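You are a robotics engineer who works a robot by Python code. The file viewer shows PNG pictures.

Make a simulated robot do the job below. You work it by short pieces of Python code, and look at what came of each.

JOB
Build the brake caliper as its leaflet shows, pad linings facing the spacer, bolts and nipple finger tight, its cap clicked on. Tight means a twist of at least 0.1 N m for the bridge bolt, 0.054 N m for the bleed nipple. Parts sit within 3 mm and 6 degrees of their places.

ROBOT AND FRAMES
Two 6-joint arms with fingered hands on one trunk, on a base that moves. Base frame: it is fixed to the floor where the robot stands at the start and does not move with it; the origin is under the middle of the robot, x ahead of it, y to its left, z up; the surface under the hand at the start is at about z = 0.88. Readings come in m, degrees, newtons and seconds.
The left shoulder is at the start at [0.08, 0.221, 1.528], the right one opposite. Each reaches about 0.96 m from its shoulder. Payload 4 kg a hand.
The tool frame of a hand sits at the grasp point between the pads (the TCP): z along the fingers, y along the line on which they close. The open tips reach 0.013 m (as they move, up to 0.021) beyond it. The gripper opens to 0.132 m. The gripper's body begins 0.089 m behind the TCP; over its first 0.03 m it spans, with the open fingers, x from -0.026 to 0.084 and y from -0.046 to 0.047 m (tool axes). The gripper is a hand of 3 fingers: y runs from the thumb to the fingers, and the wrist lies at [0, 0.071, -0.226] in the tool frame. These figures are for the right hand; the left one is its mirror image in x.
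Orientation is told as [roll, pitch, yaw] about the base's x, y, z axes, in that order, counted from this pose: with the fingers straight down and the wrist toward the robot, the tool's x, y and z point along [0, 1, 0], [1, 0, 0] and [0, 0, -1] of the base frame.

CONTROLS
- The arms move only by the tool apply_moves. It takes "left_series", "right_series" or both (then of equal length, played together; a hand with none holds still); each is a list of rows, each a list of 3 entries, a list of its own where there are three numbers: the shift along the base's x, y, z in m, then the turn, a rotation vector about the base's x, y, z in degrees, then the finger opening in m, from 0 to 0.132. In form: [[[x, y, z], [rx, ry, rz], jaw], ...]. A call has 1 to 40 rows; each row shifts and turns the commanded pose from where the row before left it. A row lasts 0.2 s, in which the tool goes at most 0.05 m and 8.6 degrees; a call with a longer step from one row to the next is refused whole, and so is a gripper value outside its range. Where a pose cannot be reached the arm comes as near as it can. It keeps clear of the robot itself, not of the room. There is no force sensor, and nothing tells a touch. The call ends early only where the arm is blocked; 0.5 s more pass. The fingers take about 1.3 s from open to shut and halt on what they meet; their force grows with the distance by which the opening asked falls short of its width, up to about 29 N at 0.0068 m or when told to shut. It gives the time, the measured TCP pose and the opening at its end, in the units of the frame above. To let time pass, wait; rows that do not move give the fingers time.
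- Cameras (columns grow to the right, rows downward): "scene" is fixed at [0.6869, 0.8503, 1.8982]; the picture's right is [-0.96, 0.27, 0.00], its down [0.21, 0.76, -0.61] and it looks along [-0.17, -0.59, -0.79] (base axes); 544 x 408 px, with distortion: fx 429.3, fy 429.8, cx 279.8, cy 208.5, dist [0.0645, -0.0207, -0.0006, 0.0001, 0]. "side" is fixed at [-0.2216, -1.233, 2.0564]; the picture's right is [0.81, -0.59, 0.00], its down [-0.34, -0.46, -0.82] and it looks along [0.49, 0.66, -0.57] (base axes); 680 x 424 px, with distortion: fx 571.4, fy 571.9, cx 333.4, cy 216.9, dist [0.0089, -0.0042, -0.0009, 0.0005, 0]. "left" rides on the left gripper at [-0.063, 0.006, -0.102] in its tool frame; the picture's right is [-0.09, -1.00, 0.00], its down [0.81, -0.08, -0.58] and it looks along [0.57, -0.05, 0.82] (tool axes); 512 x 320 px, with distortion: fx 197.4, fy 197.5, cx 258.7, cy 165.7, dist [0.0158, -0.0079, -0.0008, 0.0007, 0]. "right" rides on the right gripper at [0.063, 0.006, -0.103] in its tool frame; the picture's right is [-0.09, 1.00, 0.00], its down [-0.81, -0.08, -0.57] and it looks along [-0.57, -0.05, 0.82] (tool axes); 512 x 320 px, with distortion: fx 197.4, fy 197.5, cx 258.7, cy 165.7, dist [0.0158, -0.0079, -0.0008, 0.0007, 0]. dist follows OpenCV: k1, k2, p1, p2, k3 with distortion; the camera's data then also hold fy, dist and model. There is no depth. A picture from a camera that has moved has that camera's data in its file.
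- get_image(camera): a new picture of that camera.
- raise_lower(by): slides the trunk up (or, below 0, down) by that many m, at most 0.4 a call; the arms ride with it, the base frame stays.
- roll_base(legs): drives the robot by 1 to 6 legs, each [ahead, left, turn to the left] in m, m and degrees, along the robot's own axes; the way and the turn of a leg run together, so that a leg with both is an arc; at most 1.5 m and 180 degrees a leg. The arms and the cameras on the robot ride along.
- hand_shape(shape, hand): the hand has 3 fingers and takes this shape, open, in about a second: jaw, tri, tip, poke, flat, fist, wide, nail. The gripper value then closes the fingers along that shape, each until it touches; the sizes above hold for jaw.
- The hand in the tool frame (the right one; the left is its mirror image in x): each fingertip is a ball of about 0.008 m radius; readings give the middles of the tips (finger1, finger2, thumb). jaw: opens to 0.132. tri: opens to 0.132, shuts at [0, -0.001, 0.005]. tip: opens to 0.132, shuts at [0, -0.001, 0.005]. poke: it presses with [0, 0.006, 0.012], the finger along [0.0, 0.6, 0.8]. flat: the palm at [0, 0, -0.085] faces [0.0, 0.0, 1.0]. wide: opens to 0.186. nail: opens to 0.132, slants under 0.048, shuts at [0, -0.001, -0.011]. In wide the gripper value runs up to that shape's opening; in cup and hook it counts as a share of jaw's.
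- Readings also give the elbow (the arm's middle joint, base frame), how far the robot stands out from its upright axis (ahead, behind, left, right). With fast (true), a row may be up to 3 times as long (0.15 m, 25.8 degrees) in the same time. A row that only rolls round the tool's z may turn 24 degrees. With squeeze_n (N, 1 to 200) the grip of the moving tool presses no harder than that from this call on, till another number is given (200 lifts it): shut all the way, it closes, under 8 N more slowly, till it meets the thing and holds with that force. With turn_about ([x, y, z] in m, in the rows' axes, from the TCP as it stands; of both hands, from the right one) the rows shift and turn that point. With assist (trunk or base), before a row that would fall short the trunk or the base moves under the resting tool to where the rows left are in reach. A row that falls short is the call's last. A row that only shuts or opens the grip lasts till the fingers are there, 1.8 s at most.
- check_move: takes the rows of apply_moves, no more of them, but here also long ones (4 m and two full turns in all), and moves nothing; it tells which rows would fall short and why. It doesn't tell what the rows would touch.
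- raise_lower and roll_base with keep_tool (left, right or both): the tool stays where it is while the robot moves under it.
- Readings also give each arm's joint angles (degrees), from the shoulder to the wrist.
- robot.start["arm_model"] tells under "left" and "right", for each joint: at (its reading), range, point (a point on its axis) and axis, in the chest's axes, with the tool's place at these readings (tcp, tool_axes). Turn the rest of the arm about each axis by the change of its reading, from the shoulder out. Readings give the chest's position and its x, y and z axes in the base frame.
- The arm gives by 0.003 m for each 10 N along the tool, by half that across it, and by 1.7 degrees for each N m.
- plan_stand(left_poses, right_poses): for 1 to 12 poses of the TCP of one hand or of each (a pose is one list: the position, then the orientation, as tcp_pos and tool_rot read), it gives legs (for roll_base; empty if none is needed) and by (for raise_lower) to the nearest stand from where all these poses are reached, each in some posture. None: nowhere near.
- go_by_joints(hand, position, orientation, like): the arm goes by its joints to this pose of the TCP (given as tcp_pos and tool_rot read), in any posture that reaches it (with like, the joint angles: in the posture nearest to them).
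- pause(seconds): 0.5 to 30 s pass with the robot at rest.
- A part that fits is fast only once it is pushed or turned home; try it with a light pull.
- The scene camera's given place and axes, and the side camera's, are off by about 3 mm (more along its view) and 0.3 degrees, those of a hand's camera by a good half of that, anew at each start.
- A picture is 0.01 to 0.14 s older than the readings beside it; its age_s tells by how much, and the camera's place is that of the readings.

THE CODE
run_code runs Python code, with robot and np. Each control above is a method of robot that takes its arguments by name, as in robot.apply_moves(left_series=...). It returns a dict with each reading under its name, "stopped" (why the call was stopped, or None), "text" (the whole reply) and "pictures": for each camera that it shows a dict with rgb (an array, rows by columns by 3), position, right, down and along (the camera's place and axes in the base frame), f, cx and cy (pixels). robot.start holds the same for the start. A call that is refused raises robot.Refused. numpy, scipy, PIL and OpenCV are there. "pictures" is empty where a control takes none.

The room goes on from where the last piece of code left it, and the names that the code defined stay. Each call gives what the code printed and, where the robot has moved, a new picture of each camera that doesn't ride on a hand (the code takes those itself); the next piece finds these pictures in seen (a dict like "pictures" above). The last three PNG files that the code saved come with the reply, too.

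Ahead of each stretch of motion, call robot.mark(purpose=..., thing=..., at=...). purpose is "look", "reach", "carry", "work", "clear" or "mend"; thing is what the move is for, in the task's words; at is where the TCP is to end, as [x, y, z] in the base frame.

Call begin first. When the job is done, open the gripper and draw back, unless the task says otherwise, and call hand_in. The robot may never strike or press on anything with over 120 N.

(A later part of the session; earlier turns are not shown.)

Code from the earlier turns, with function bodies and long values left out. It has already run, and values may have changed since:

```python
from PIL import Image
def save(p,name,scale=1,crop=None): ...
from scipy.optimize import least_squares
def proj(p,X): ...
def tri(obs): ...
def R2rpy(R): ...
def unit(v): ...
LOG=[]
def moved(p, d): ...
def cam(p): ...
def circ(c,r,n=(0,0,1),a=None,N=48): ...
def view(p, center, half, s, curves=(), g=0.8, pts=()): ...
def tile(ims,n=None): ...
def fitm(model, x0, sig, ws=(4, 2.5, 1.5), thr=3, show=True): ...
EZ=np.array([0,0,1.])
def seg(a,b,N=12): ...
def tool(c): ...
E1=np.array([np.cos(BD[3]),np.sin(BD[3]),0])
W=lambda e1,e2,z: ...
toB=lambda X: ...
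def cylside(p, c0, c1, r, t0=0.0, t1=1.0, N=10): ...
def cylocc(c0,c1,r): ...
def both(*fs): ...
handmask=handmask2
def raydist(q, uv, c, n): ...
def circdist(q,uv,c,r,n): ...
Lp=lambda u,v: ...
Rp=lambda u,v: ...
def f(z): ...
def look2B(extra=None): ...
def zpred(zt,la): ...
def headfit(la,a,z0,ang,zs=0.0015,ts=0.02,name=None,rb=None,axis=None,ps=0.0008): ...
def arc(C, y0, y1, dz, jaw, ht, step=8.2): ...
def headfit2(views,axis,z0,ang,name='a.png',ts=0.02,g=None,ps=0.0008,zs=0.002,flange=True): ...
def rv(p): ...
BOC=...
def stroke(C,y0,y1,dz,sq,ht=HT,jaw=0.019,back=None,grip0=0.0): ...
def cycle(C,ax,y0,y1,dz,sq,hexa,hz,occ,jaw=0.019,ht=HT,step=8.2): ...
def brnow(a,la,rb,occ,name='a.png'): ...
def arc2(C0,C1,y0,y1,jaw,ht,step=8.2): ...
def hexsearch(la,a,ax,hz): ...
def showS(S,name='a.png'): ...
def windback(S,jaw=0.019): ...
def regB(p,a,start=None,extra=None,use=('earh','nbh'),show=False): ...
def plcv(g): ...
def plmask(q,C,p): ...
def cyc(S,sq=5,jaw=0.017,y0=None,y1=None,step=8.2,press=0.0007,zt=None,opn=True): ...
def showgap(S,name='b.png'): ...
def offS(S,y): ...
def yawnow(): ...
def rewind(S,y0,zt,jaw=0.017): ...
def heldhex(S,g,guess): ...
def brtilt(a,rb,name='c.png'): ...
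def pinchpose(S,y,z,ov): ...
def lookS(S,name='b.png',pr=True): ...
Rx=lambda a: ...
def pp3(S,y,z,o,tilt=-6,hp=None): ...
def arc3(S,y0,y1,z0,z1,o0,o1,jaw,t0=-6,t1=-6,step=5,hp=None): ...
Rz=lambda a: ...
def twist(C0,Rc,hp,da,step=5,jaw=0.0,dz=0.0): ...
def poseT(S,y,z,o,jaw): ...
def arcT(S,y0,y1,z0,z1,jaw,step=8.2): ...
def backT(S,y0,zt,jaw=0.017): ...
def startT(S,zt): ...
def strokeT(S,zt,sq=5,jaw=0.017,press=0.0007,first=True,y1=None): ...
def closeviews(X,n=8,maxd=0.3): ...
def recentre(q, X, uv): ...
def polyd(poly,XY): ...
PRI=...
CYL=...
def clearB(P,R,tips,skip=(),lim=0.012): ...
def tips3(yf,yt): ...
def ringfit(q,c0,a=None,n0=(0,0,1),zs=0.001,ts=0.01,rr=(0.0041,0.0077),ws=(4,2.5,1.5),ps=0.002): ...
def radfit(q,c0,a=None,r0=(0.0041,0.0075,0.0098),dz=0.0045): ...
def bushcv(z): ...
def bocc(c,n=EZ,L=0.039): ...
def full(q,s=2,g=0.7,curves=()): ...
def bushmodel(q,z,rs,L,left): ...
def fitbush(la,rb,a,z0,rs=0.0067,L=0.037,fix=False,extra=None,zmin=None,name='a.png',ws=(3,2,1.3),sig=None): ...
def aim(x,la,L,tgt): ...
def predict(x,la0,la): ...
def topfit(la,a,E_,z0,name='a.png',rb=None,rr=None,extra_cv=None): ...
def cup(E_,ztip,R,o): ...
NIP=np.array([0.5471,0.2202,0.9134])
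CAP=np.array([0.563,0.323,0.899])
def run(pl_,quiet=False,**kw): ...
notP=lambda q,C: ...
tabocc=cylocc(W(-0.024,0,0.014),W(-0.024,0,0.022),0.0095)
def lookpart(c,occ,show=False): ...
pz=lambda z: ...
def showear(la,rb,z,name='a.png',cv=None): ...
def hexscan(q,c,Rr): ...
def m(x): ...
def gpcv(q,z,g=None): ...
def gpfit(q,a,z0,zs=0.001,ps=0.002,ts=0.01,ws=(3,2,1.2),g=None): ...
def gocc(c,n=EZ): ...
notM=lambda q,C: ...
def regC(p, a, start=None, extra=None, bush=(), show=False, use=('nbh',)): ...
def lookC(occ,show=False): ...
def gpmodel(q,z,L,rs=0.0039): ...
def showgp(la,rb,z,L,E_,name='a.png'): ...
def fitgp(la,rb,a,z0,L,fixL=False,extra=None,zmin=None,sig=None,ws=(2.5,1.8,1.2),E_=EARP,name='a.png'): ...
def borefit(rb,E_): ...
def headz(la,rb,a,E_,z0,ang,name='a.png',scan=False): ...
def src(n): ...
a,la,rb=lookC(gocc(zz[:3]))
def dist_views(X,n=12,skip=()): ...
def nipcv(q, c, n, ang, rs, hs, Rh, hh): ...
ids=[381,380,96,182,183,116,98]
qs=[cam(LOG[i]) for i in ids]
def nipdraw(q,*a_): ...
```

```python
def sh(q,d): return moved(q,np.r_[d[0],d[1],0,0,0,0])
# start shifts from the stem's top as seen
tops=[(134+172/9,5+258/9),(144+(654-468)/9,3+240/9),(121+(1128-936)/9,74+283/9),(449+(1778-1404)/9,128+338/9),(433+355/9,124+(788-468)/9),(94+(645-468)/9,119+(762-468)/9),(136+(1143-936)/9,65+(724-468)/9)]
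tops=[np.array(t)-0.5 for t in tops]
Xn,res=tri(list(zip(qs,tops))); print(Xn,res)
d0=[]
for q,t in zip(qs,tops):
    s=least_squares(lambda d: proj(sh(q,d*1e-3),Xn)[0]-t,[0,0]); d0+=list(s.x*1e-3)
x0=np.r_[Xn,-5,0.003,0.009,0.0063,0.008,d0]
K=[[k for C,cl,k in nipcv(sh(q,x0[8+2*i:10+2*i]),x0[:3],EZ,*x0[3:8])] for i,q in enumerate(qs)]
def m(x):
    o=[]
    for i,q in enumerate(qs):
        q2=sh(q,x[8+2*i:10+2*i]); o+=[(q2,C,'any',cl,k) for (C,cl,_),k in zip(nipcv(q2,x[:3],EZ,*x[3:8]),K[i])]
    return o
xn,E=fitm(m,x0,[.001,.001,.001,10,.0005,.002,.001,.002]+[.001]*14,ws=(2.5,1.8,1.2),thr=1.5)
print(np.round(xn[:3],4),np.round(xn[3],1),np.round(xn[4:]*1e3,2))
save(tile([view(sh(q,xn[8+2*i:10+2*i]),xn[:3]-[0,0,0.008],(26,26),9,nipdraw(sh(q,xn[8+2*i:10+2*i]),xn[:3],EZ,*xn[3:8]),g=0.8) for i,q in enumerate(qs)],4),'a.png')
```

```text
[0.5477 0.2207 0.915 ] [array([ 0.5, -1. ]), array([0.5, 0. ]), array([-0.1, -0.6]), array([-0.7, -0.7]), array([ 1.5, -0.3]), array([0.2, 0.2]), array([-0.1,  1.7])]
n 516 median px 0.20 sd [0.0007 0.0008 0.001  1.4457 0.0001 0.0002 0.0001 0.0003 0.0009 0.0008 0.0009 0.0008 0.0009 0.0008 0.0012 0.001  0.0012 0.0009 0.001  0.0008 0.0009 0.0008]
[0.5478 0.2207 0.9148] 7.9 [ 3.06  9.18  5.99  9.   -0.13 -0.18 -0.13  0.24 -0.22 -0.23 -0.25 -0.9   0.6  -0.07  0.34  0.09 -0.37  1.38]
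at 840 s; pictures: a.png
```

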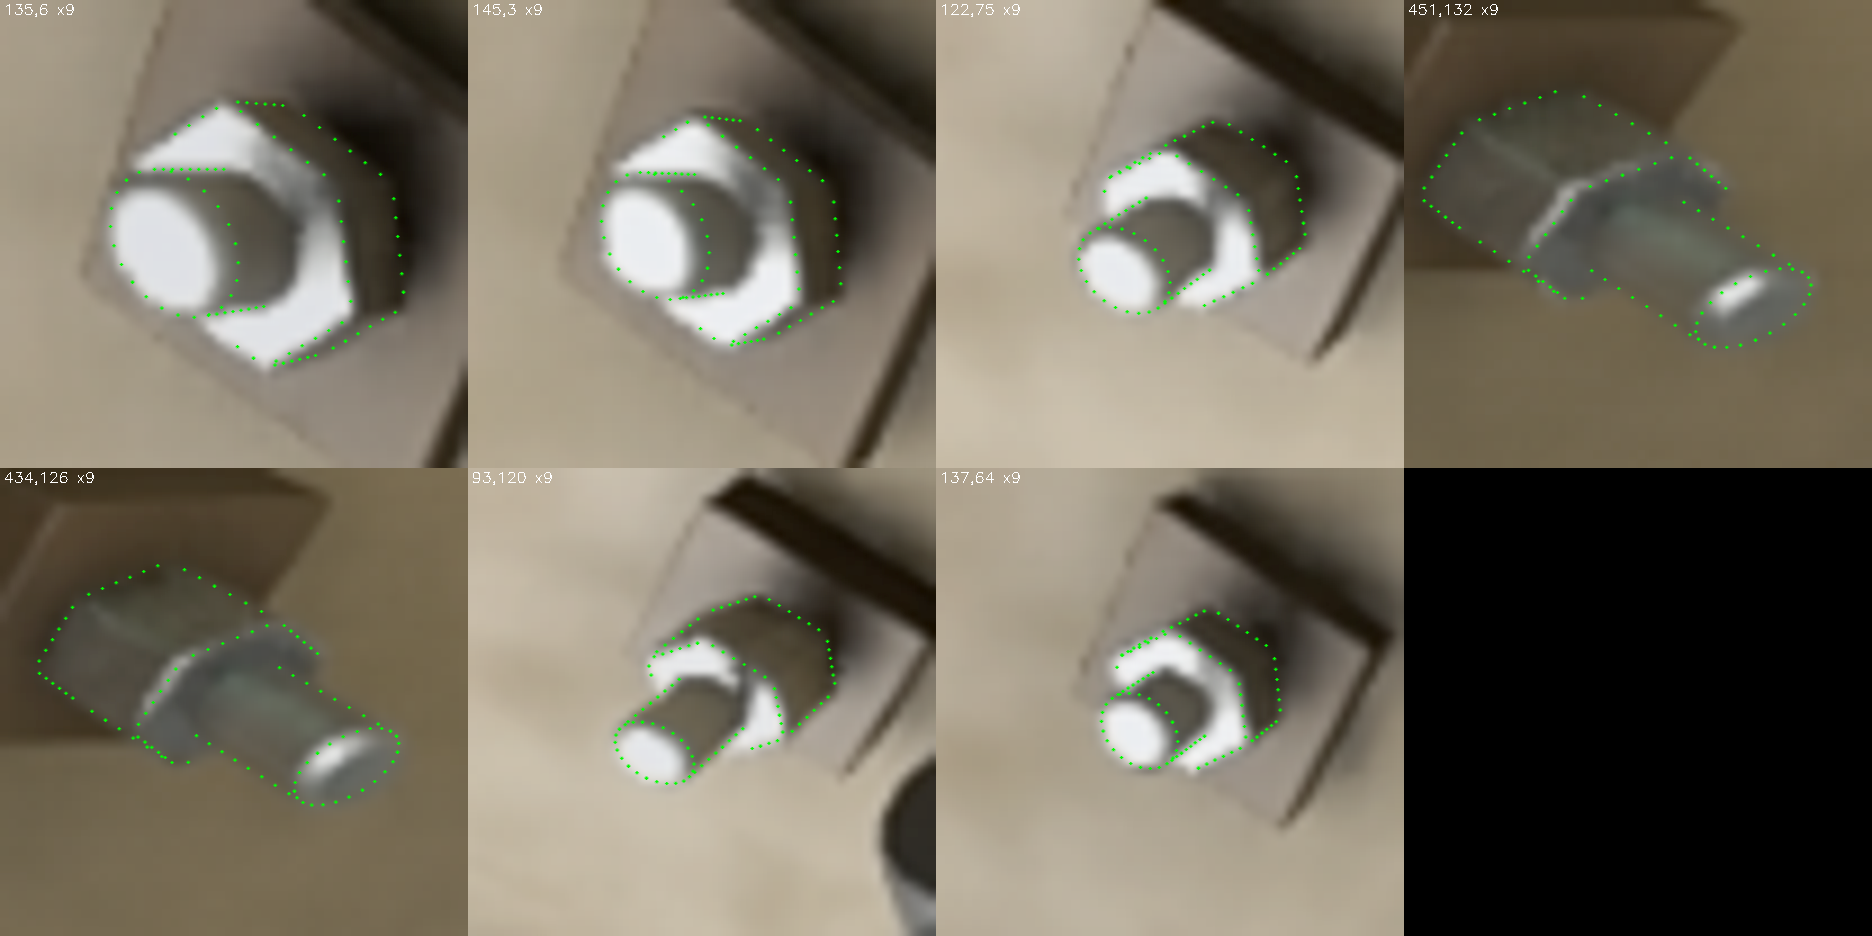

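```python
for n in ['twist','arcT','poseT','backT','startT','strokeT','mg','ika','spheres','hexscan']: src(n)
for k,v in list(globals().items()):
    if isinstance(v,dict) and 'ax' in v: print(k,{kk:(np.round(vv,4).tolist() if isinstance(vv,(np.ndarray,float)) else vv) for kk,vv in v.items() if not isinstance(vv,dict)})
print({k:(np.round(v[0]*1e3).tolist() if len(v[0])<14 else len(v[0]),v[1],v[2]) for k,v in PRI.items()}); print(CYL)
seenS=set()
for q in LOG:
    key=(q['side'],q.get('shape'),round(q['open'],2))
    if q.get('shape')!='jaw' and key not in seenS: seenS.add(key); print(q['i'],key,q['tips'])
```

```text
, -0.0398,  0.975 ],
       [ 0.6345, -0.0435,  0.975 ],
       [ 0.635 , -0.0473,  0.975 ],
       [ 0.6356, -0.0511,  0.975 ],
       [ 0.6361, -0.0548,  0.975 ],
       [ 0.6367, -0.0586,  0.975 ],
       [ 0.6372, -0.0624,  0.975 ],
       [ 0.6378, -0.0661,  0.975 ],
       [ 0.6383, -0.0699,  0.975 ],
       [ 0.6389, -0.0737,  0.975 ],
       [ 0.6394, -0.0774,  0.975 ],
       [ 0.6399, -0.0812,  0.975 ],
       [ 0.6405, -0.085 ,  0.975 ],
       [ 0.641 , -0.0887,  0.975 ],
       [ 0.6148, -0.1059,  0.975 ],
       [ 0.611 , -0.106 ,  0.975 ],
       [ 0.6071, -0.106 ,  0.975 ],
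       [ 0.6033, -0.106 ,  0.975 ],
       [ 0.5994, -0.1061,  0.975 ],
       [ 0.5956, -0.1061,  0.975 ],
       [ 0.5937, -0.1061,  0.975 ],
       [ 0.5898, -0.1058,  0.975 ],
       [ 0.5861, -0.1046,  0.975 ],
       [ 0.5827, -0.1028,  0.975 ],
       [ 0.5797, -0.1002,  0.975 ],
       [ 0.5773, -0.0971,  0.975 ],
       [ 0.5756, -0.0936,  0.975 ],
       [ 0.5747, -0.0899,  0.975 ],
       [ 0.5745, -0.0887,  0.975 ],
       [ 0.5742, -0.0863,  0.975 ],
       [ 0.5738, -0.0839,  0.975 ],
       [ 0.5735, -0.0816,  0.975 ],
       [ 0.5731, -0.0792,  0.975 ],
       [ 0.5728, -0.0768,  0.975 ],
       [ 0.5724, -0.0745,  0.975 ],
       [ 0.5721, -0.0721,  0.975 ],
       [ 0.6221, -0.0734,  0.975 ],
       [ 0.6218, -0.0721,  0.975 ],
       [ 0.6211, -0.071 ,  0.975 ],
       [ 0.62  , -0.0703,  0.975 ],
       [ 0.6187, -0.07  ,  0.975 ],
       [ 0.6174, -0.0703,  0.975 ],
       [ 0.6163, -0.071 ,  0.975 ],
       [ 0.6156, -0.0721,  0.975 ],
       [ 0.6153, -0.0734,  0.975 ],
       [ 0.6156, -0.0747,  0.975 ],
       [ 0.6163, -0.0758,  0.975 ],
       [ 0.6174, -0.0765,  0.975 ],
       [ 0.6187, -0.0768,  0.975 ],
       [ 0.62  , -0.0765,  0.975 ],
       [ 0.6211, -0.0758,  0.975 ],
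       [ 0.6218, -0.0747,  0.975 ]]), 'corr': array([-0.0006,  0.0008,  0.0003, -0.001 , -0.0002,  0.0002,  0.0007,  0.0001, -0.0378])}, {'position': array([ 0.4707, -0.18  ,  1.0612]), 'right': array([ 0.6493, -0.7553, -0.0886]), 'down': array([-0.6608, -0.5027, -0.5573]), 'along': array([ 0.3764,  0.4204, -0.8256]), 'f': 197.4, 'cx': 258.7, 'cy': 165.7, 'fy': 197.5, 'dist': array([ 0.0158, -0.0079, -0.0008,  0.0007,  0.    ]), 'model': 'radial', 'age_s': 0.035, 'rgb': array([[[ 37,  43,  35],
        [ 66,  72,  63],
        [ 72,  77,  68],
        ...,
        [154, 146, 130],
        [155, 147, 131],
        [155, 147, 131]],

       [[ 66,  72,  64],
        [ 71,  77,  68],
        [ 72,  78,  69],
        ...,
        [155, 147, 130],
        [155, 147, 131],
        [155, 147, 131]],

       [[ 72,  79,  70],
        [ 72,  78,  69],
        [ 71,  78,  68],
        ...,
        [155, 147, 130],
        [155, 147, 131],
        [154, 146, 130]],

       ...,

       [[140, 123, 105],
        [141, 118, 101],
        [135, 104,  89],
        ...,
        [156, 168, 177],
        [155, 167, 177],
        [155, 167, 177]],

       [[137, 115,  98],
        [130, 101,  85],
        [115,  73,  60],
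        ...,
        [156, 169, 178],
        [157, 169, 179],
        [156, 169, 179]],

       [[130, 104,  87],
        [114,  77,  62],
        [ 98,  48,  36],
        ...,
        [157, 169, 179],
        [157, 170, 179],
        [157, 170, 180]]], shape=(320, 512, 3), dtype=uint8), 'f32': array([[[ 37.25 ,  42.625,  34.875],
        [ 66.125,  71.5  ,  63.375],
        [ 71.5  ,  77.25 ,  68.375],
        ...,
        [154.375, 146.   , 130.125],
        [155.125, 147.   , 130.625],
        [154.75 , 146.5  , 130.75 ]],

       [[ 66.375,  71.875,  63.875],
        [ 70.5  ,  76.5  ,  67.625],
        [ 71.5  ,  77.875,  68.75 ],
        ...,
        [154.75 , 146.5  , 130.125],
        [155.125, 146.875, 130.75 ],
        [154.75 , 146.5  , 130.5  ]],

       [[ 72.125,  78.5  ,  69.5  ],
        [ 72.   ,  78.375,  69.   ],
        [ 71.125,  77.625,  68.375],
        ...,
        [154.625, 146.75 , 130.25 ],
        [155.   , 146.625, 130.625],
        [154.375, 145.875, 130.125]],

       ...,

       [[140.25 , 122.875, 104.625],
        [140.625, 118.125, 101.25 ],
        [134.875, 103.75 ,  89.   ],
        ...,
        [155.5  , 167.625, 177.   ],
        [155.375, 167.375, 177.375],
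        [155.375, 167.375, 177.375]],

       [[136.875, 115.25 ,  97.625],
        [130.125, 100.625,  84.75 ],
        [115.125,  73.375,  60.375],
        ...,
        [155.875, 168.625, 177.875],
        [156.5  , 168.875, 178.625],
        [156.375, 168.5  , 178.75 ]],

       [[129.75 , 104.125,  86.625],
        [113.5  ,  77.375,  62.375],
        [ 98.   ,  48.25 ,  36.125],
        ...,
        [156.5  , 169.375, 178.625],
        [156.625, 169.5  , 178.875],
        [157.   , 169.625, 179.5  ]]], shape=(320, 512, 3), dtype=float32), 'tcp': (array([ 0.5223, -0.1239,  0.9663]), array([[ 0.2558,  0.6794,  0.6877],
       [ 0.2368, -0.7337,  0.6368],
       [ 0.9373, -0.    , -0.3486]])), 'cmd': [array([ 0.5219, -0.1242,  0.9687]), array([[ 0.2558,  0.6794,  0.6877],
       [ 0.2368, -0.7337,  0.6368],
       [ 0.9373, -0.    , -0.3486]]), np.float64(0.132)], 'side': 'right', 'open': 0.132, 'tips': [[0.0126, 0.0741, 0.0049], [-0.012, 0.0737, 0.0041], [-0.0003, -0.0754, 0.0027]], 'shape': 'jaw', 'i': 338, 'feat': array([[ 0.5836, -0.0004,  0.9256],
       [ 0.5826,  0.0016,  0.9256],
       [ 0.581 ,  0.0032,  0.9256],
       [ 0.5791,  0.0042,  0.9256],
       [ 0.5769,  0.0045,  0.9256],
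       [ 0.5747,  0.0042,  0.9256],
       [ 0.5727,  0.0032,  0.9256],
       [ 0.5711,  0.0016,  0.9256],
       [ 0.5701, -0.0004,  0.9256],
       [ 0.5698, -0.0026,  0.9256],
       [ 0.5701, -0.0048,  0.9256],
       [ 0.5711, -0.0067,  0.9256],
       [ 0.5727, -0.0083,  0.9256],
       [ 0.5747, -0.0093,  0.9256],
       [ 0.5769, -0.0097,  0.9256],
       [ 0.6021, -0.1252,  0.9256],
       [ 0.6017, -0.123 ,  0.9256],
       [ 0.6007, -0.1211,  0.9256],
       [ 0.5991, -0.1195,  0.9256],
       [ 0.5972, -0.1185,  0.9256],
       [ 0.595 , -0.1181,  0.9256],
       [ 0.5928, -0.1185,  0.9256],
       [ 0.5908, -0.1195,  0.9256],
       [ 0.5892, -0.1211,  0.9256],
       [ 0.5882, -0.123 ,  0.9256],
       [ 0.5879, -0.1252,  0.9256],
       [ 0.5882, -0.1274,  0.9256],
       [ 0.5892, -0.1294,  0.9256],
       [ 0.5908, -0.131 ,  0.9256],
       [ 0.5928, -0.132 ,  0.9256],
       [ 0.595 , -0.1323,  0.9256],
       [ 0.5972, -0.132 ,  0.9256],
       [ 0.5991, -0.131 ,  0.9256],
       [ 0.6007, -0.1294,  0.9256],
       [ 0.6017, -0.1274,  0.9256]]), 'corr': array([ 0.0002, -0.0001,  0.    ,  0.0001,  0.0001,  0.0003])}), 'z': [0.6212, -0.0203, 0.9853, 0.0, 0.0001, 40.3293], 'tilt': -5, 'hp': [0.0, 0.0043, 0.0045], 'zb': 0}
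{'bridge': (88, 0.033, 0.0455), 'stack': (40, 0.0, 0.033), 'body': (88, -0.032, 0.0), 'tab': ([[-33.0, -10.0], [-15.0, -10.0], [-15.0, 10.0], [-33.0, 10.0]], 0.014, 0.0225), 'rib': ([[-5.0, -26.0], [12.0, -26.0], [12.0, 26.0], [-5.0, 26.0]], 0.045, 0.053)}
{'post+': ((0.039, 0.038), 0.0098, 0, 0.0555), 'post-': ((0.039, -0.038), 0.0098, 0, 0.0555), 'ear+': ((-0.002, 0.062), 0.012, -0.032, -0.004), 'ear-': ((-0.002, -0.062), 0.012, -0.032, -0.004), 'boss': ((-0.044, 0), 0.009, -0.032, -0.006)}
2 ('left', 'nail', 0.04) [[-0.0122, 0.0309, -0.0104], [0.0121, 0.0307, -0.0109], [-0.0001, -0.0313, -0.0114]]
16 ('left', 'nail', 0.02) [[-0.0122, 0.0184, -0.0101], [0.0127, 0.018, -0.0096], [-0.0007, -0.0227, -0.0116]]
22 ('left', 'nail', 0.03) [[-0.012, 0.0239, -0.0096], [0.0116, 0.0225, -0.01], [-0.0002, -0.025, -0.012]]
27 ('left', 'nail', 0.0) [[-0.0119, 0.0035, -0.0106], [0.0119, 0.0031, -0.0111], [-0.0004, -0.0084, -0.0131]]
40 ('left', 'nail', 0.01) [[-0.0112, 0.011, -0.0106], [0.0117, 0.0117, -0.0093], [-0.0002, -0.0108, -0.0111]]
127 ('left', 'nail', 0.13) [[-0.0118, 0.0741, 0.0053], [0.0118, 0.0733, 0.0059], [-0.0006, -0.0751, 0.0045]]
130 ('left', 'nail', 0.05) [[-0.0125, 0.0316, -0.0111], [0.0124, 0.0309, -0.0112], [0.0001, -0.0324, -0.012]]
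at 840 s; pictures: none, as the robot has not moved
```

```python
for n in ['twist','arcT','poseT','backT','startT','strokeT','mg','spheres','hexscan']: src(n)
def small(v):
    try:
        a_=np.array(v,float)
        return np.round(a_,4).tolist() if a_.size<60 else '...'
    except Exception: return type(v).__name__
for k,v in list(globals().items()):
    if isinstance(v,dict) and 'ax' in v: print(k,{kk:small(vv) for kk,vv in v.items()})
```

```text
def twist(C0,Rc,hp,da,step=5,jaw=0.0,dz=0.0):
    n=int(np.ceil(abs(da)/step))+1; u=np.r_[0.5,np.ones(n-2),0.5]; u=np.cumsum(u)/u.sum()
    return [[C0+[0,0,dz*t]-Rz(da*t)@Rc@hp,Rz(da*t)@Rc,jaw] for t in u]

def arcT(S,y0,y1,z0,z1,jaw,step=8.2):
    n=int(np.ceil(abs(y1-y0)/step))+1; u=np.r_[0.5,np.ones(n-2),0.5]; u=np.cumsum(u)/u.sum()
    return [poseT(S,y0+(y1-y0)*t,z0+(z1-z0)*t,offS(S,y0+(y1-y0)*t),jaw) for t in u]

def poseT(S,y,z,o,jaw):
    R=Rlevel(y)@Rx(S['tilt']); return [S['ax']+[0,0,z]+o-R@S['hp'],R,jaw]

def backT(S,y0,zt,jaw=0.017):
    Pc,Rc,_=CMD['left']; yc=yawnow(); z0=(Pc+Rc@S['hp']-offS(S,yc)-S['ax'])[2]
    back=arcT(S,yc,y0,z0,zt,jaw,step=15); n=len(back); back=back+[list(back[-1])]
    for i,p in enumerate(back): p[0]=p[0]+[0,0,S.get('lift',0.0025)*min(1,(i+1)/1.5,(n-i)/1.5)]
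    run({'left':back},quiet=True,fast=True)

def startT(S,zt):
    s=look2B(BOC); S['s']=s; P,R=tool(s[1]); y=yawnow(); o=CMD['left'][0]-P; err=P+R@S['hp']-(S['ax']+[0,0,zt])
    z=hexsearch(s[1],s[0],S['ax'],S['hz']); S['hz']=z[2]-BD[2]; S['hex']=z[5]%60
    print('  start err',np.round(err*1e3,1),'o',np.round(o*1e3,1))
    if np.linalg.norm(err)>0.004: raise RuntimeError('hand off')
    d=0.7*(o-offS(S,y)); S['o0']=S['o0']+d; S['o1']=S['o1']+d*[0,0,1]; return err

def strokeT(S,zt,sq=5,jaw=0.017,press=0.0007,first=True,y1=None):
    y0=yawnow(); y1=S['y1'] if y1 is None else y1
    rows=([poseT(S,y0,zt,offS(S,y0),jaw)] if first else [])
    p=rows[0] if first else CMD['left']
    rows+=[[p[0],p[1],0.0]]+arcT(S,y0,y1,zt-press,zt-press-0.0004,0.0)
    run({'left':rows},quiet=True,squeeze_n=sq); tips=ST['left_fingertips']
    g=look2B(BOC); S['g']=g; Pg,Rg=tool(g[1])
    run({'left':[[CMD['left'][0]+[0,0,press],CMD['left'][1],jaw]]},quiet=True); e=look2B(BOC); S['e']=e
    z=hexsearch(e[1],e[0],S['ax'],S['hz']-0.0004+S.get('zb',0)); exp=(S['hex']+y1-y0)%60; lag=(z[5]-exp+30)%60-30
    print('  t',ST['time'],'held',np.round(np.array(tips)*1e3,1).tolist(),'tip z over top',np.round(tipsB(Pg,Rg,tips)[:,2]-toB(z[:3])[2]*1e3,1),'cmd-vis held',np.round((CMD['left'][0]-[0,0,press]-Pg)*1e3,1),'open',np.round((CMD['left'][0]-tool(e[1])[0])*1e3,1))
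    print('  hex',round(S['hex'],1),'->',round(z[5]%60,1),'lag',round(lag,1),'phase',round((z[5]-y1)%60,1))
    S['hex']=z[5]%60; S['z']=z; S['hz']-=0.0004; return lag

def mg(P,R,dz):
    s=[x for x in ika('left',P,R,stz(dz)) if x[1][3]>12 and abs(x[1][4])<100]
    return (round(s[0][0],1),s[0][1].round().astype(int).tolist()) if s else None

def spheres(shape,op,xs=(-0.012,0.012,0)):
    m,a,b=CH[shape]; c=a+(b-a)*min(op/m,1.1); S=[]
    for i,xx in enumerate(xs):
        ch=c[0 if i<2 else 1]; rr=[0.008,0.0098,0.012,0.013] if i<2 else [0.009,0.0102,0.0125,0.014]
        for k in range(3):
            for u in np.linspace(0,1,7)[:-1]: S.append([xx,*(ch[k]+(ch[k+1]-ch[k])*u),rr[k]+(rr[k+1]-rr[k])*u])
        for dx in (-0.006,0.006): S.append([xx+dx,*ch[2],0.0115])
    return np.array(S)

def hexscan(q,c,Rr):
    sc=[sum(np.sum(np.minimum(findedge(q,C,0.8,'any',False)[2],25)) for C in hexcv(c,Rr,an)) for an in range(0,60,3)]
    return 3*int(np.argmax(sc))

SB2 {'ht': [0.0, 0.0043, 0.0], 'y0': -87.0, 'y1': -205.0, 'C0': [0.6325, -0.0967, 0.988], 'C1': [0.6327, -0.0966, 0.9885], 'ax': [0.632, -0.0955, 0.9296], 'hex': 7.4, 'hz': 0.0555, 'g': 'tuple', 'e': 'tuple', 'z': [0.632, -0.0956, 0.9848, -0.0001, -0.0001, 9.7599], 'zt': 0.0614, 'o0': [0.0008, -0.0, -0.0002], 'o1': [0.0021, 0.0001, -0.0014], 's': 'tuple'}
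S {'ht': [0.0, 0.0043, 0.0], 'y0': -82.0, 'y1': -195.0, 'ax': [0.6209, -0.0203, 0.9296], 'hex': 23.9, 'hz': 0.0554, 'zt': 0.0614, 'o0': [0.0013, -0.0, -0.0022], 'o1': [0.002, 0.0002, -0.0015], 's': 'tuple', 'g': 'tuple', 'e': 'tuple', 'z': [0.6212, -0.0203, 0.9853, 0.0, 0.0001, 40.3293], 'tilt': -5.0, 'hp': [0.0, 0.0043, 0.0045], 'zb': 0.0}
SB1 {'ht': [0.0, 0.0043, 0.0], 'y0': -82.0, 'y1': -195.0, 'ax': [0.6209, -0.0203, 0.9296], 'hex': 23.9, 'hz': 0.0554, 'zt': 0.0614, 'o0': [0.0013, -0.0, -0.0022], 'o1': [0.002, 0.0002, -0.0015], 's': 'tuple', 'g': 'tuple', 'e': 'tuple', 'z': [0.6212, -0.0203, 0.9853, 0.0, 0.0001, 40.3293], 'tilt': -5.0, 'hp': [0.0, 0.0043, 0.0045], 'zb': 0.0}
at 840 s; pictures: none, as the robot has not moved
```

```python
for q in LOG[395:570]:
    if q['side']=='left':
        t=np.array(q['tips']); print(q['i'],np.round(toB(q['cmd'][0])*1e3,1),np.round(R2rpy(q['cmd'][1])).astype(int),round(float(q['cmd'][2]),3),'span',round((t[0,1]/2+t[1,1]/2-t[2,1])*1e3,1))
```

```text
396 [ 43.  -42.8  59.4] [  0   0 155] 0.0 span 16.0
398 [ 43.  -42.8  59.4] [  0   0 155] 0.019 span 36.9
400 [ 43.  -42.2  59.1] [  0   0 155] 0.0 span 17.7
402 [ 43.  -42.2  59.1] [  0   0 155] 0.019 span 35.6
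404 [ 43.  -42.2  58.8] [  0   0 155] 0.0 span 17.2
406 [ 43.  -42.2  58.8] [  0   0 155] 0.019 span 37.0
408 [ 43.  -42.2  58.5] [  0   0 155] 0.0 span 17.8
410 [ 43.  -42.2  58.5] [  0   0 155] 0.019 span 36.4
412 [ 43.  -42.2  58.2] [  0   0 155] 0.0 span 12.3
414 [ 43.  -42.2  58.2] [  0   0 155] 0.019 span 36.6
416 [ 43.  -42.2  57.9] [  0   0 155] 0.0 span 12.8
418 [ 43.  -42.2  57.9] [  0   0 155] 0.019 span 34.6
420 [ 40.3 -34.8  58.4] [  0   0 -87] 0.019 span 37.2
422 [ 40.3 -34.8  61.2] [  0   0 -87] 0.019 span 37.2
424 [ 40.3 -34.8  61.2] [  0   0 -87] 0.019 span 37.2
426 [ 43.4 -42.   60.7] [  0   0 155] 0.0 span 6.3
428 [ 43.4 -42.   60.7] [  0   0 155] 0.019 span 37.4
430 [ 39.2 -34.8  61.1] [  0   0 -87] 0.019 span 36.8
432 [ 43.7 -41.5  60.3] [  0   0 155] 0.0 span 9.2
434 [ 43.7 -41.5  60.3] [  0   0 155] 0.019 span 37.6
436 [ 39.5 -34.6  61.1] [  0   0 -87] 0.017 span 34.8
438 [ 43.9 -41.5  59.4] [  0   0 155] 0.0 span 19.5
440 [ 43.9 -41.5  60.1] [  0   0 155] 0.017 span 34.2
442 [ 39.7 -33.9  61. ] [  0   0 -87] 0.017 span 34.2
444 [ 43.9 -41.1  59.9] [  0   0 155] 0.0 span 18.2
446 [ 43.9 -41.1  60.6] [  0   0 155] 0.017 span 34.3
448 [ 39.2 -34.7  61.3] [  0   0 -87] 0.017 span 34.3
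450 [ 43.9 -40.9  59.5] [  0   0 155] 0.0 span 19.1
452 [ 43.9 -40.9  60.2] [  0   0 155] 0.017 span 34.6
454 [ 39.2 -34.7  60.7] [  0   0 -87] 0.017 span 34.6
456 [ 44.3 -40.5  58.9] [  0   0 155] 0.0 span 17.7
458 [ 44.3 -40.5  59.6] [  0   0 155] 0.017 span 34.9
460 [ 39.2 -33.8  60.8] [  0   0 -87] 0.017 span 33.8
462 [ 44.5 -40.5  58.5] [  0   0 155] 0.0 span 18.8
464 [ 44.5 -40.5  59.2] [  0   0 155] 0.017 span 35.0
466 [ 40.2 -33.9  60.6] [  0   0 -87] 0.017 span 35.0
468 [ 43.3 -35.1  56.2] [   0    0 -127] 0.0 span 6.5
470 [ 43.3 -35.1  61.2] [   0    0 -127] 0.017 span 28.9
472 [ 43.3 -35.1  70.2] [   0    0 -127] 0.022 span 39.2
474 [ 46.5 -40.5  59.9] [   0    0 -113] 0.02 span 38.0
476 [ 46.5 -40.5  59.9] [   0    0 -113] 0.02 span 38.0
478 [ 46.5 -41.1  57. ] [   0    0 -113] 0.0 span 18.3
480 [ 44.3 -43.5  54.5] [   0    0 -140] 0.0 span 11.6
482 [ 38.6 -43.7  59.9] [   0   -6 -171] 0.02 span 36.6
484 [ 38.6 -43.7  55.4] [   0   -6 -171] 0.0 span 21.8
486 [ 35.9 -42.5  54.6] [  0  -6 161] 0.0 span 12.0
488 [40.1 41.7 62.9] [  0   0 -84] 0.02 span 36.3
490 [40.1 41.7 62.9] [  0   0 -84] 0.02 span 36.3
492 [44.9 36.  59.1] [  0   0 165] 0.0 span 18.0
494 [44.9 36.  59.8] [  0   0 165] 0.017 span 33.3
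496 [40.7 42.1 59.8] [  0   0 -84] 0.017 span 33.8
498 [45.1 36.4 60.4] [  0   0 165] 0.0 span 21.0
500 [45.1 36.4 61.1] [  0   0 165] 0.017 span 34.3
502 [39.8 41.8 60. ] [  0   0 -84] 0.017 span 34.3
504 [44.9 36.  60. ] [  0   0 165] 0.0 span 18.5
506 [44.9 36.  60.7] [  0   0 165] 0.017 span 34.2
508 [39.9 42.  59.5] [  0   0 -84] 0.017 span 34.2
510 [45.3 36.1 57.4] [  0  -5 165] 0.0 span 18.2
512 [45.3 36.1 58.1] [  0  -5 165] 0.017 span 33.6
514 [40.  42.4 57.8] [  0  -5 -82] 0.017 span 35.2
516 [45.3 36.1 57.5] [  0  -5 165] 0.0 span 17.0
518 [45.3 36.1 58.2] [  0  -5 165] 0.017 span 34.4
520 [40.3 41.9 57.9] [  0  -5 -82] 0.017 span 33.7
522 [45.3 36.1 57.1] [  0  -5 165] 0.0 span 18.9
524 [45.3 36.1 57.8] [  0  -5 165] 0.017 span 31.0
526 [40.2 42.1 57.2] [  0  -5 -82] 0.017 span 32.7
528 [45.3 36.1 56.8] [  0  -5 165] 0.0 span 20.4
530 [45.3 36.1 57.5] [  0  -5 165] 0.017 span 34.2
532 [45.7 35.  58.9] [  0  -6 -82] 0.02 span 37.7
534 [44.1 35.6 56.9] [  0  -6 -82] 0.0 span 21.8
536 [42.4 33.9 55.9] [   0   -6 -112] 0.0 span 12.9
538 [40.4 33.3 55.9] [   0   -6 -137] 0.0 span 13.7
540 [39.  32.6 59.3] [   0   -6 -158] 0.02 span 36.6
542 [38.5 32.5 55.8] [   0   -6 -158] 0.0 span 21.9
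544 [36.1 33.5 55.3] [  0  -6 174] 0.0 span 13.7
546 [ 76.4 150.2  -3.1] [   0   -2 -166] 0.028 span 45.1
547 [ 74.2 151.6  -8.2] [   0   -2 -166] 0.0 span 24.6
548 [ 1.7 69.9 37.1] [   0   -2 -166] 0.0 span 24.7
550 [ 2.3 62.9 30.6] [   0   -4 -166] 0.0 span 24.7
552 [ 2.6 63.6 18.9] [  -1   -4 -166] 0.0 span 24.7
554 [ 2.3 63.9  3.9] [  -1   -4 -166] 0.0 span 23.6
556 [ 2.3 63.9 13.4] [  -1   -4 -166] 0.021 span 37.0
558 [ 2.3 63.9  5.4] [  -1   -4 -166] 0.0 span 23.5
560 [ 2.3 63.9  2.9] [  -1   -4 -166] 0.0 span 20.2
562 [ 2.3 63.9 10.5] [  -1   -4 -166] 0.0 span 18.0
564 [ 2.3 63.9  8.5] [  -1   -4 -166] 0.022 span 29.4
566 [ 2.3 63.9 14. ] [  -1   -4 -166] 0.0 span 27.2
568 [ 3.  62.9 20.5] [  -1   -4 -166] 0.003 span 15.4
at 840 s; pictures: none, as the robot has not moved
```

```python
BOSS=W(-0.044,0,-0.006); print(BOSS)
vs=dist_views(BOSS,400); 
late=[v for v in vs if v[1]>380]; print(late[:30])
lv=[v for v in vs if v[2]=='left' and v[1]>480][:40]; print(lv)
def ovl():
    return [circ(BOSS,0.009,N=30),circ(BOSS,0.004,N=16),np.vstack([seg(W(*a_,0.0225),W(*b_,0.0225),6) for a_,b_ in (((-0.033,-0.01),(-0.033,0.01)),((-0.033,-0.01),(-0.015,-0.01)),((-0.033,0.01),(-0.015,0.01)))])]
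save(tile([view(rb,BOSS+[0,0,0.012],(60,60),8,ovl(),g=0.75),view(la,BOSS+[0,0,0.012],(60,60),8,ovl(),g=0.75)]),'a.png')
save(tile([np.array(Image.fromarray(q['rgb']).resize((960,600),Image.BICUBIC)) for q in (rb,la)]),'b.png')
```

```text
[ 0.5444 -0.07    0.9236]
[(0.137, 593, 'left', 172, 21, 67), (0.139, 591, 'left', 169, 24, 67), (0.141, 587, 'left', 178, 27, 68), (0.142, 589, 'left', 178, 23, 69), (0.143, 624, 'left', 187, 16, 67), (0.153, 585, 'left', 188, 24, 71), (0.155, 583, 'left', 184, 20, 69), (0.166, 622, 'left', 206, 22, 71), (0.174, 620, 'left', 210, 17, 72), (0.177, 554, 'left', 192, 196, 42), (0.177, 560, 'left', 192, 196, 42), (0.177, 572, 'left', 191, 194, 43), (0.177, 576, 'left', 192, 197, 42), (0.178, 562, 'left', 192, 194, 42), (0.178, 564, 'left', 192, 198, 42), (0.18, 558, 'left', 191, 193, 42), (0.18, 574, 'left', 193, 192, 43), (0.181, 566, 'left', 193, 190, 44), (0.181, 578, 'left', 194, 192, 43), (0.182, 556, 'left', 193, 190, 43), (0.184, 570, 'left', 197, 186, 45), (0.185, 536, 'left', 174, 22, 65), (0.186, 552, 'left', 197, 185, 45), (0.187, 568, 'left', 197, 185, 45), (0.187, 610, 'left', 200, 185, 43), (0.188, 421, 'right', 233, 139, 46), (0.188, 606, 'left', 199, 183, 43), (0.189, 469, 'right', 235, 140, 47), (0.189, 471, 'right', 234, 140, 47), (0.189, 484, 'left', 165, 44, 62)]
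[(0.137, 593, 'left', 172, 21, 67), (0.139, 591, 'left', 169, 24, 67), (0.141, 587, 'left', 178, 27, 68), (0.142, 589, 'left', 178, 23, 69), (0.143, 624, 'left', 187, 16, 67), (0.153, 585, 'left', 188, 24, 71), (0.155, 583, 'left', 184, 20, 69), (0.166, 622, 'left', 206, 22, 71), (0.174, 620, 'left', 210, 17, 72), (0.177, 554, 'left', 192, 196, 42), (0.177, 560, 'left', 192, 196, 42), (0.177, 572, 'left', 191, 194, 43), (0.177, 576, 'left', 192, 197, 42), (0.178, 562, 'left', 192, 194, 42), (0.178, 564, 'left', 192, 198, 42), (0.18, 558, 'left', 191, 193, 42), (0.18, 574, 'left', 193, 192, 43), (0.181, 566, 'left', 193, 190, 44), (0.181, 578, 'left', 194, 192, 43), (0.182, 556, 'left', 193, 190, 43), (0.184, 570, 'left', 197, 186, 45), (0.185, 536, 'left', 174, 22, 65), (0.186, 552, 'left', 197, 185, 45), (0.187, 568, 'left', 197, 185, 45), (0.187, 610, 'left', 200, 185, 43), (0.188, 606, 'left', 199, 183, 43), (0.189, 484, 'left', 165, 44, 62), (0.189, 608, 'left', 201, 183, 43), (0.191, 482, 'left', 166, 44, 62), (0.193, 550, 'left', 199, 178, 47), (0.198, 538, 'left', 161, 79, 58), (0.201, 486, 'left', 163, 97, 56), (0.201, 548, 'left', 201, 179, 47), (0.206, 542, 'left', 171, 114, 55), (0.208, 540, 'left', 170, 114, 54), (0.209, 604, 'left', 210, 167, 49), (0.215, 602, 'left', 211, 163, 50), (0.219, 544, 'left', 191, 156, 50), (0.219, 600, 'left', 210, 168, 50), (0.222, 492, 'left', 190, 170, 50)]
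at 840 s; pictures: a.png, b.png
```

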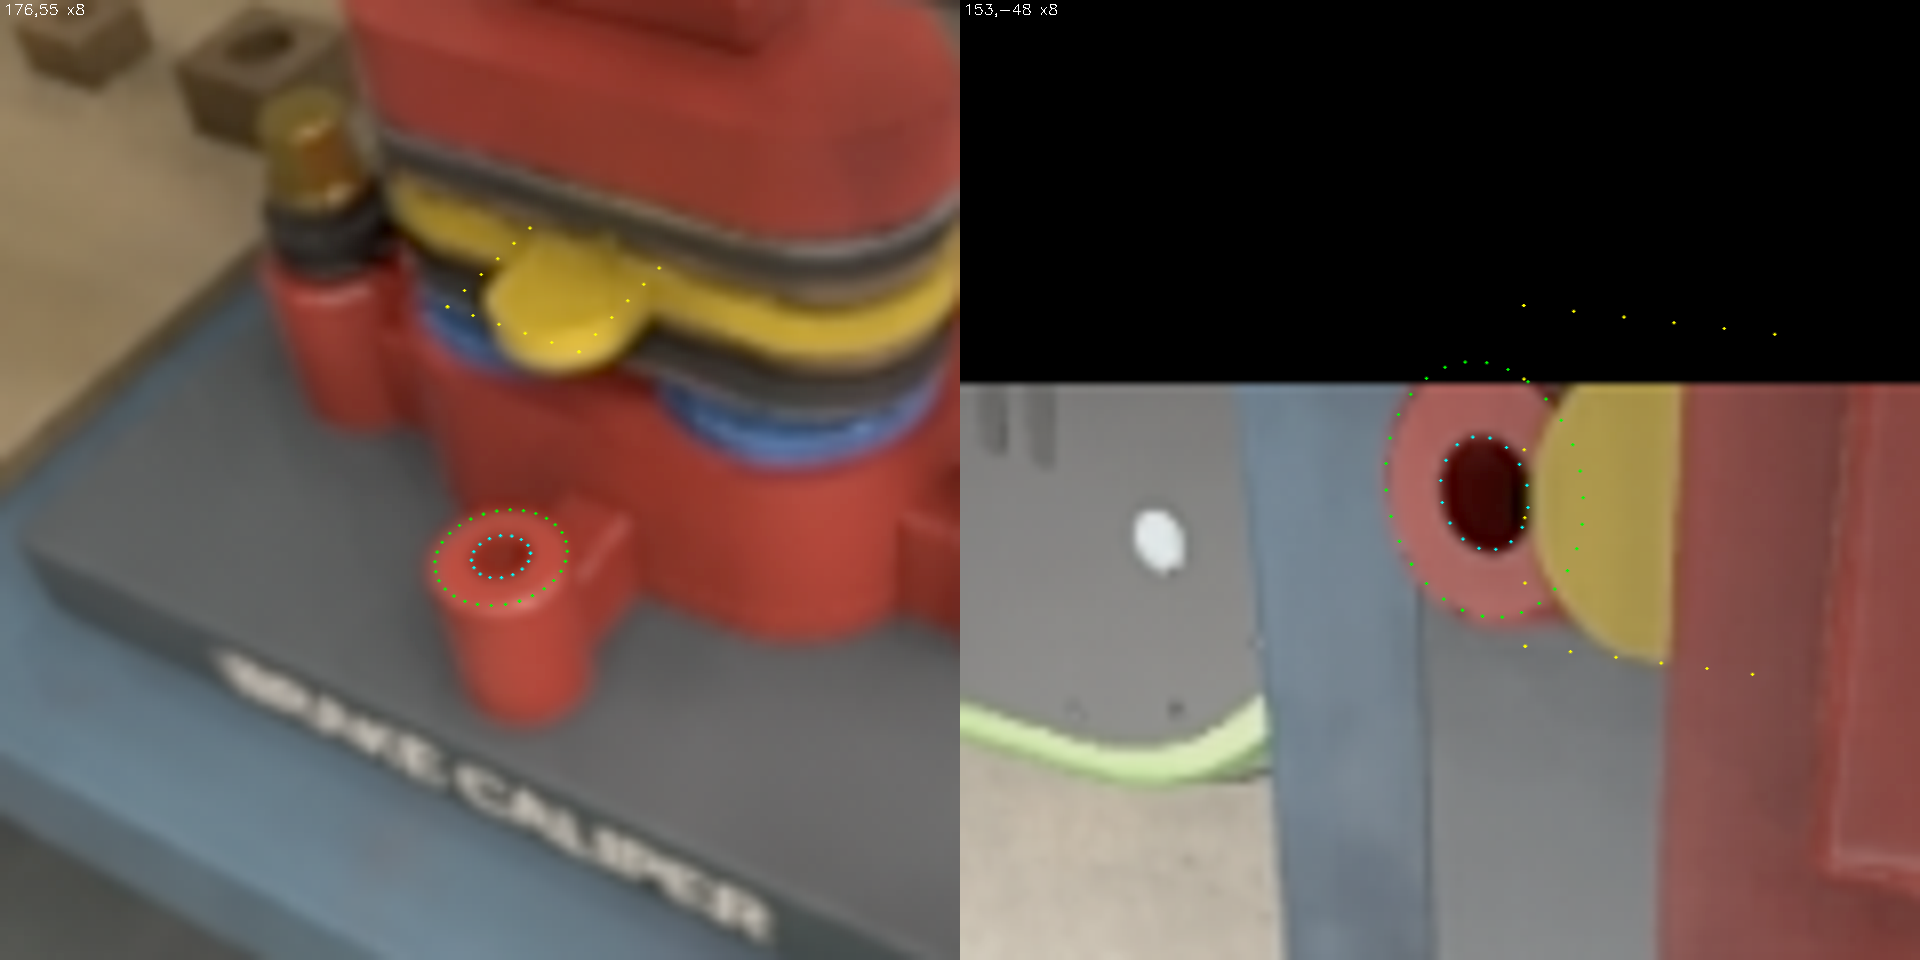

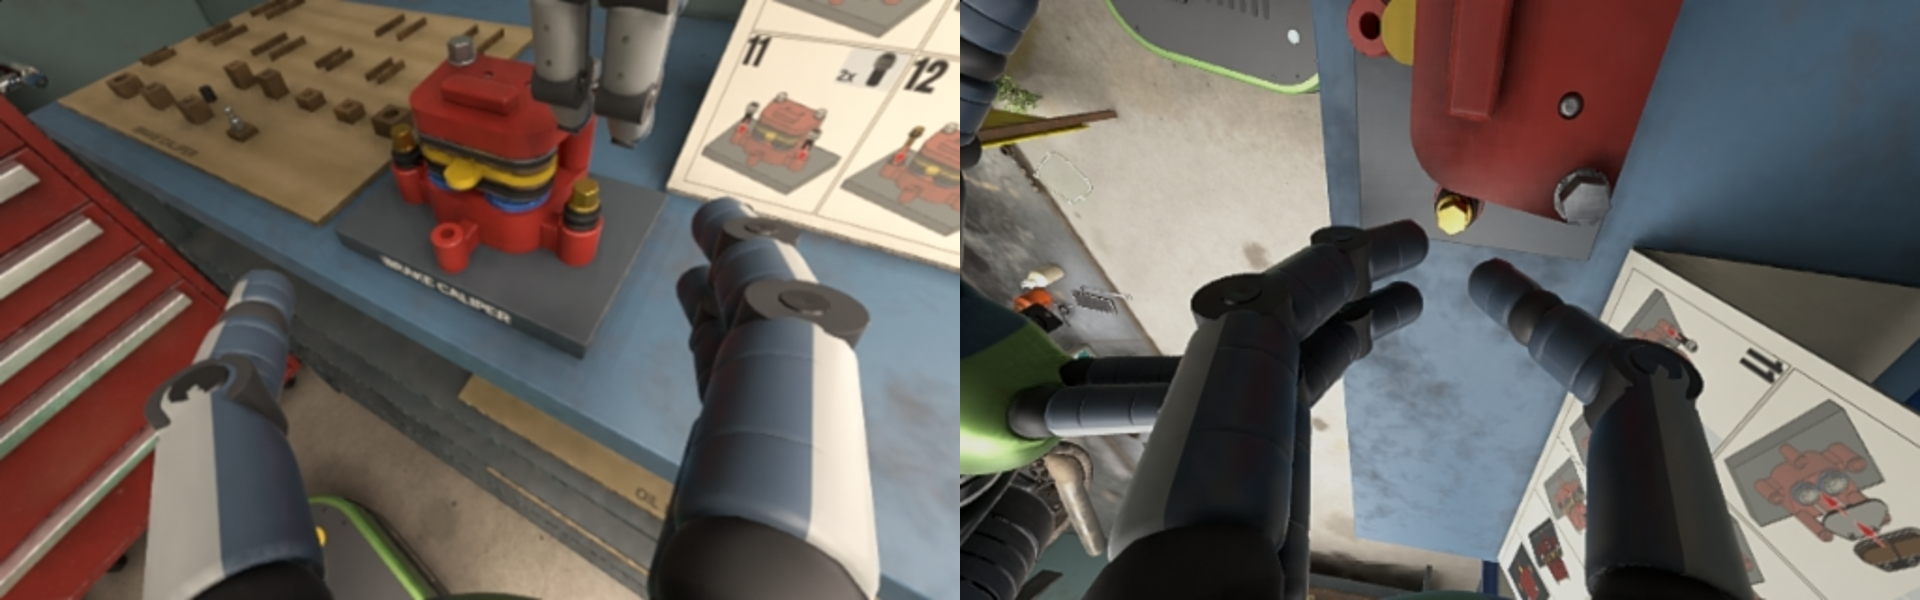

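```python
def reglog(i,occ=None):
    q=LOG[i]; ex=both(BOC,tabocc) if occ is None else both(BOC,tabocc,occ)
    return regC(q,q,extra=ex)
qs=[rb,reglog(585),reglog(620),reglog(544),reglog(486),reglog(540)]
def tabcv(q,x):
    c=W(x[0],x[1],x[2]); r=x[3]; c2=c-[0,0,x[4]]; o=[]
    C=circ(c,r,N=40); o.append((C,True,(C-c)@E1<0.001))
    C=circ(c2,r,N=40); v=q['position']-c; v[2]=0; o.append((C,True,((C-c2)@E1<0.001)&((C-c2)@unit(v)>0.002)))
    return o
x0=[-0.0225,0,0.0215,0.01,0.006]
K=[[k&(handmask(q,C,LOG[q['i']],PR=tool(q)) if q is not rb else True) for C,cl,k in tabcv(q,x0)] for q in qs]
m=lambda x:[(q,C,'any',cl,k) for q,ks in zip(qs,K) for (C,cl,_),k in zip(tabcv(q,x),ks)]
xt,E=fitm(m,x0,[.002,.001,.002,.001,.002],ws=(3,2,1.2),thr=2); print(np.round(xt*1e3,1))
M=m(xt)
save(tile([view(q,W(-0.03,0,0.012),(40,40),8,[np.vstack([k[1][k[4]] for k in M if k[0] is q]),circ(BOSS,0.009,N=30),np.array([W(*p_,0.022) for p_ in PRI['stack'][0]])],g=0.75) for q in qs],3),'a.png')
print(np.round(PRI['stack'][0]*1e3,1).tolist())
```

```text
n 76 median px 0.07 sd [0.0002 0.0001 0.0003 0.0001 0.0005]
[-23.5  -1.   22.6   8.9   5.3]
[[-17.899999618530273, -24.5], [-17.799999237060547, -26.100000381469727], [-17.5, -29.100000381469727], [-16.700000762939453, -31.899999618530273], [-15.399999618530273, -34.599998474121094], [-13.600000381469727, -37.0], [-11.5, -39.0], [-9.0, -40.70000076293945], [-6.300000190734863, -41.900001525878906], [-3.5, -42.599998474121094], [-0.5, -42.900001525878906], [2.4000000953674316, -42.599998474121094], [5.300000190734863, -41.79999923706055], [8.0, -40.5], [10.399999618530273, -38.79999923706055], [17.200000762939453, -33.099998474121094], [29.0, -23.100000381469727], [33.79999923706055, -19.100000381469727], [35.70000076293945, -15.300000190734863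], [35.5, -6.300000190734863], [35.20000076293945, 6.900000095367432], [35.0, 15.800000190734863], [32.79999923706055, 19.600000381469727], [30.299999237060547, 21.5], [23.0, 27.100000381469727], [8.5, 38.099998474121094], [6.0, 39.70000076293945], [3.299999952316284, 40.79999923706055], [0.4000000059604645, 41.5], [-2.5999999046325684, 41.599998474121094], [-5.5, 41.20000076293945], [-8.399999618530273, 40.400001525878906], [-11.0, 39.0], [-13.399999618530273, 37.20000076293945], [-15.399999618530273, 35.099998474121094], [-17.0, 32.599998474121094], [-18.200000762939453, 29.899999618530273], [-18.899999618530273, 27.0], [-19.100000381469727, 24.0], [-19.0, 22.5]]
at 840 s; pictures: a.png
```

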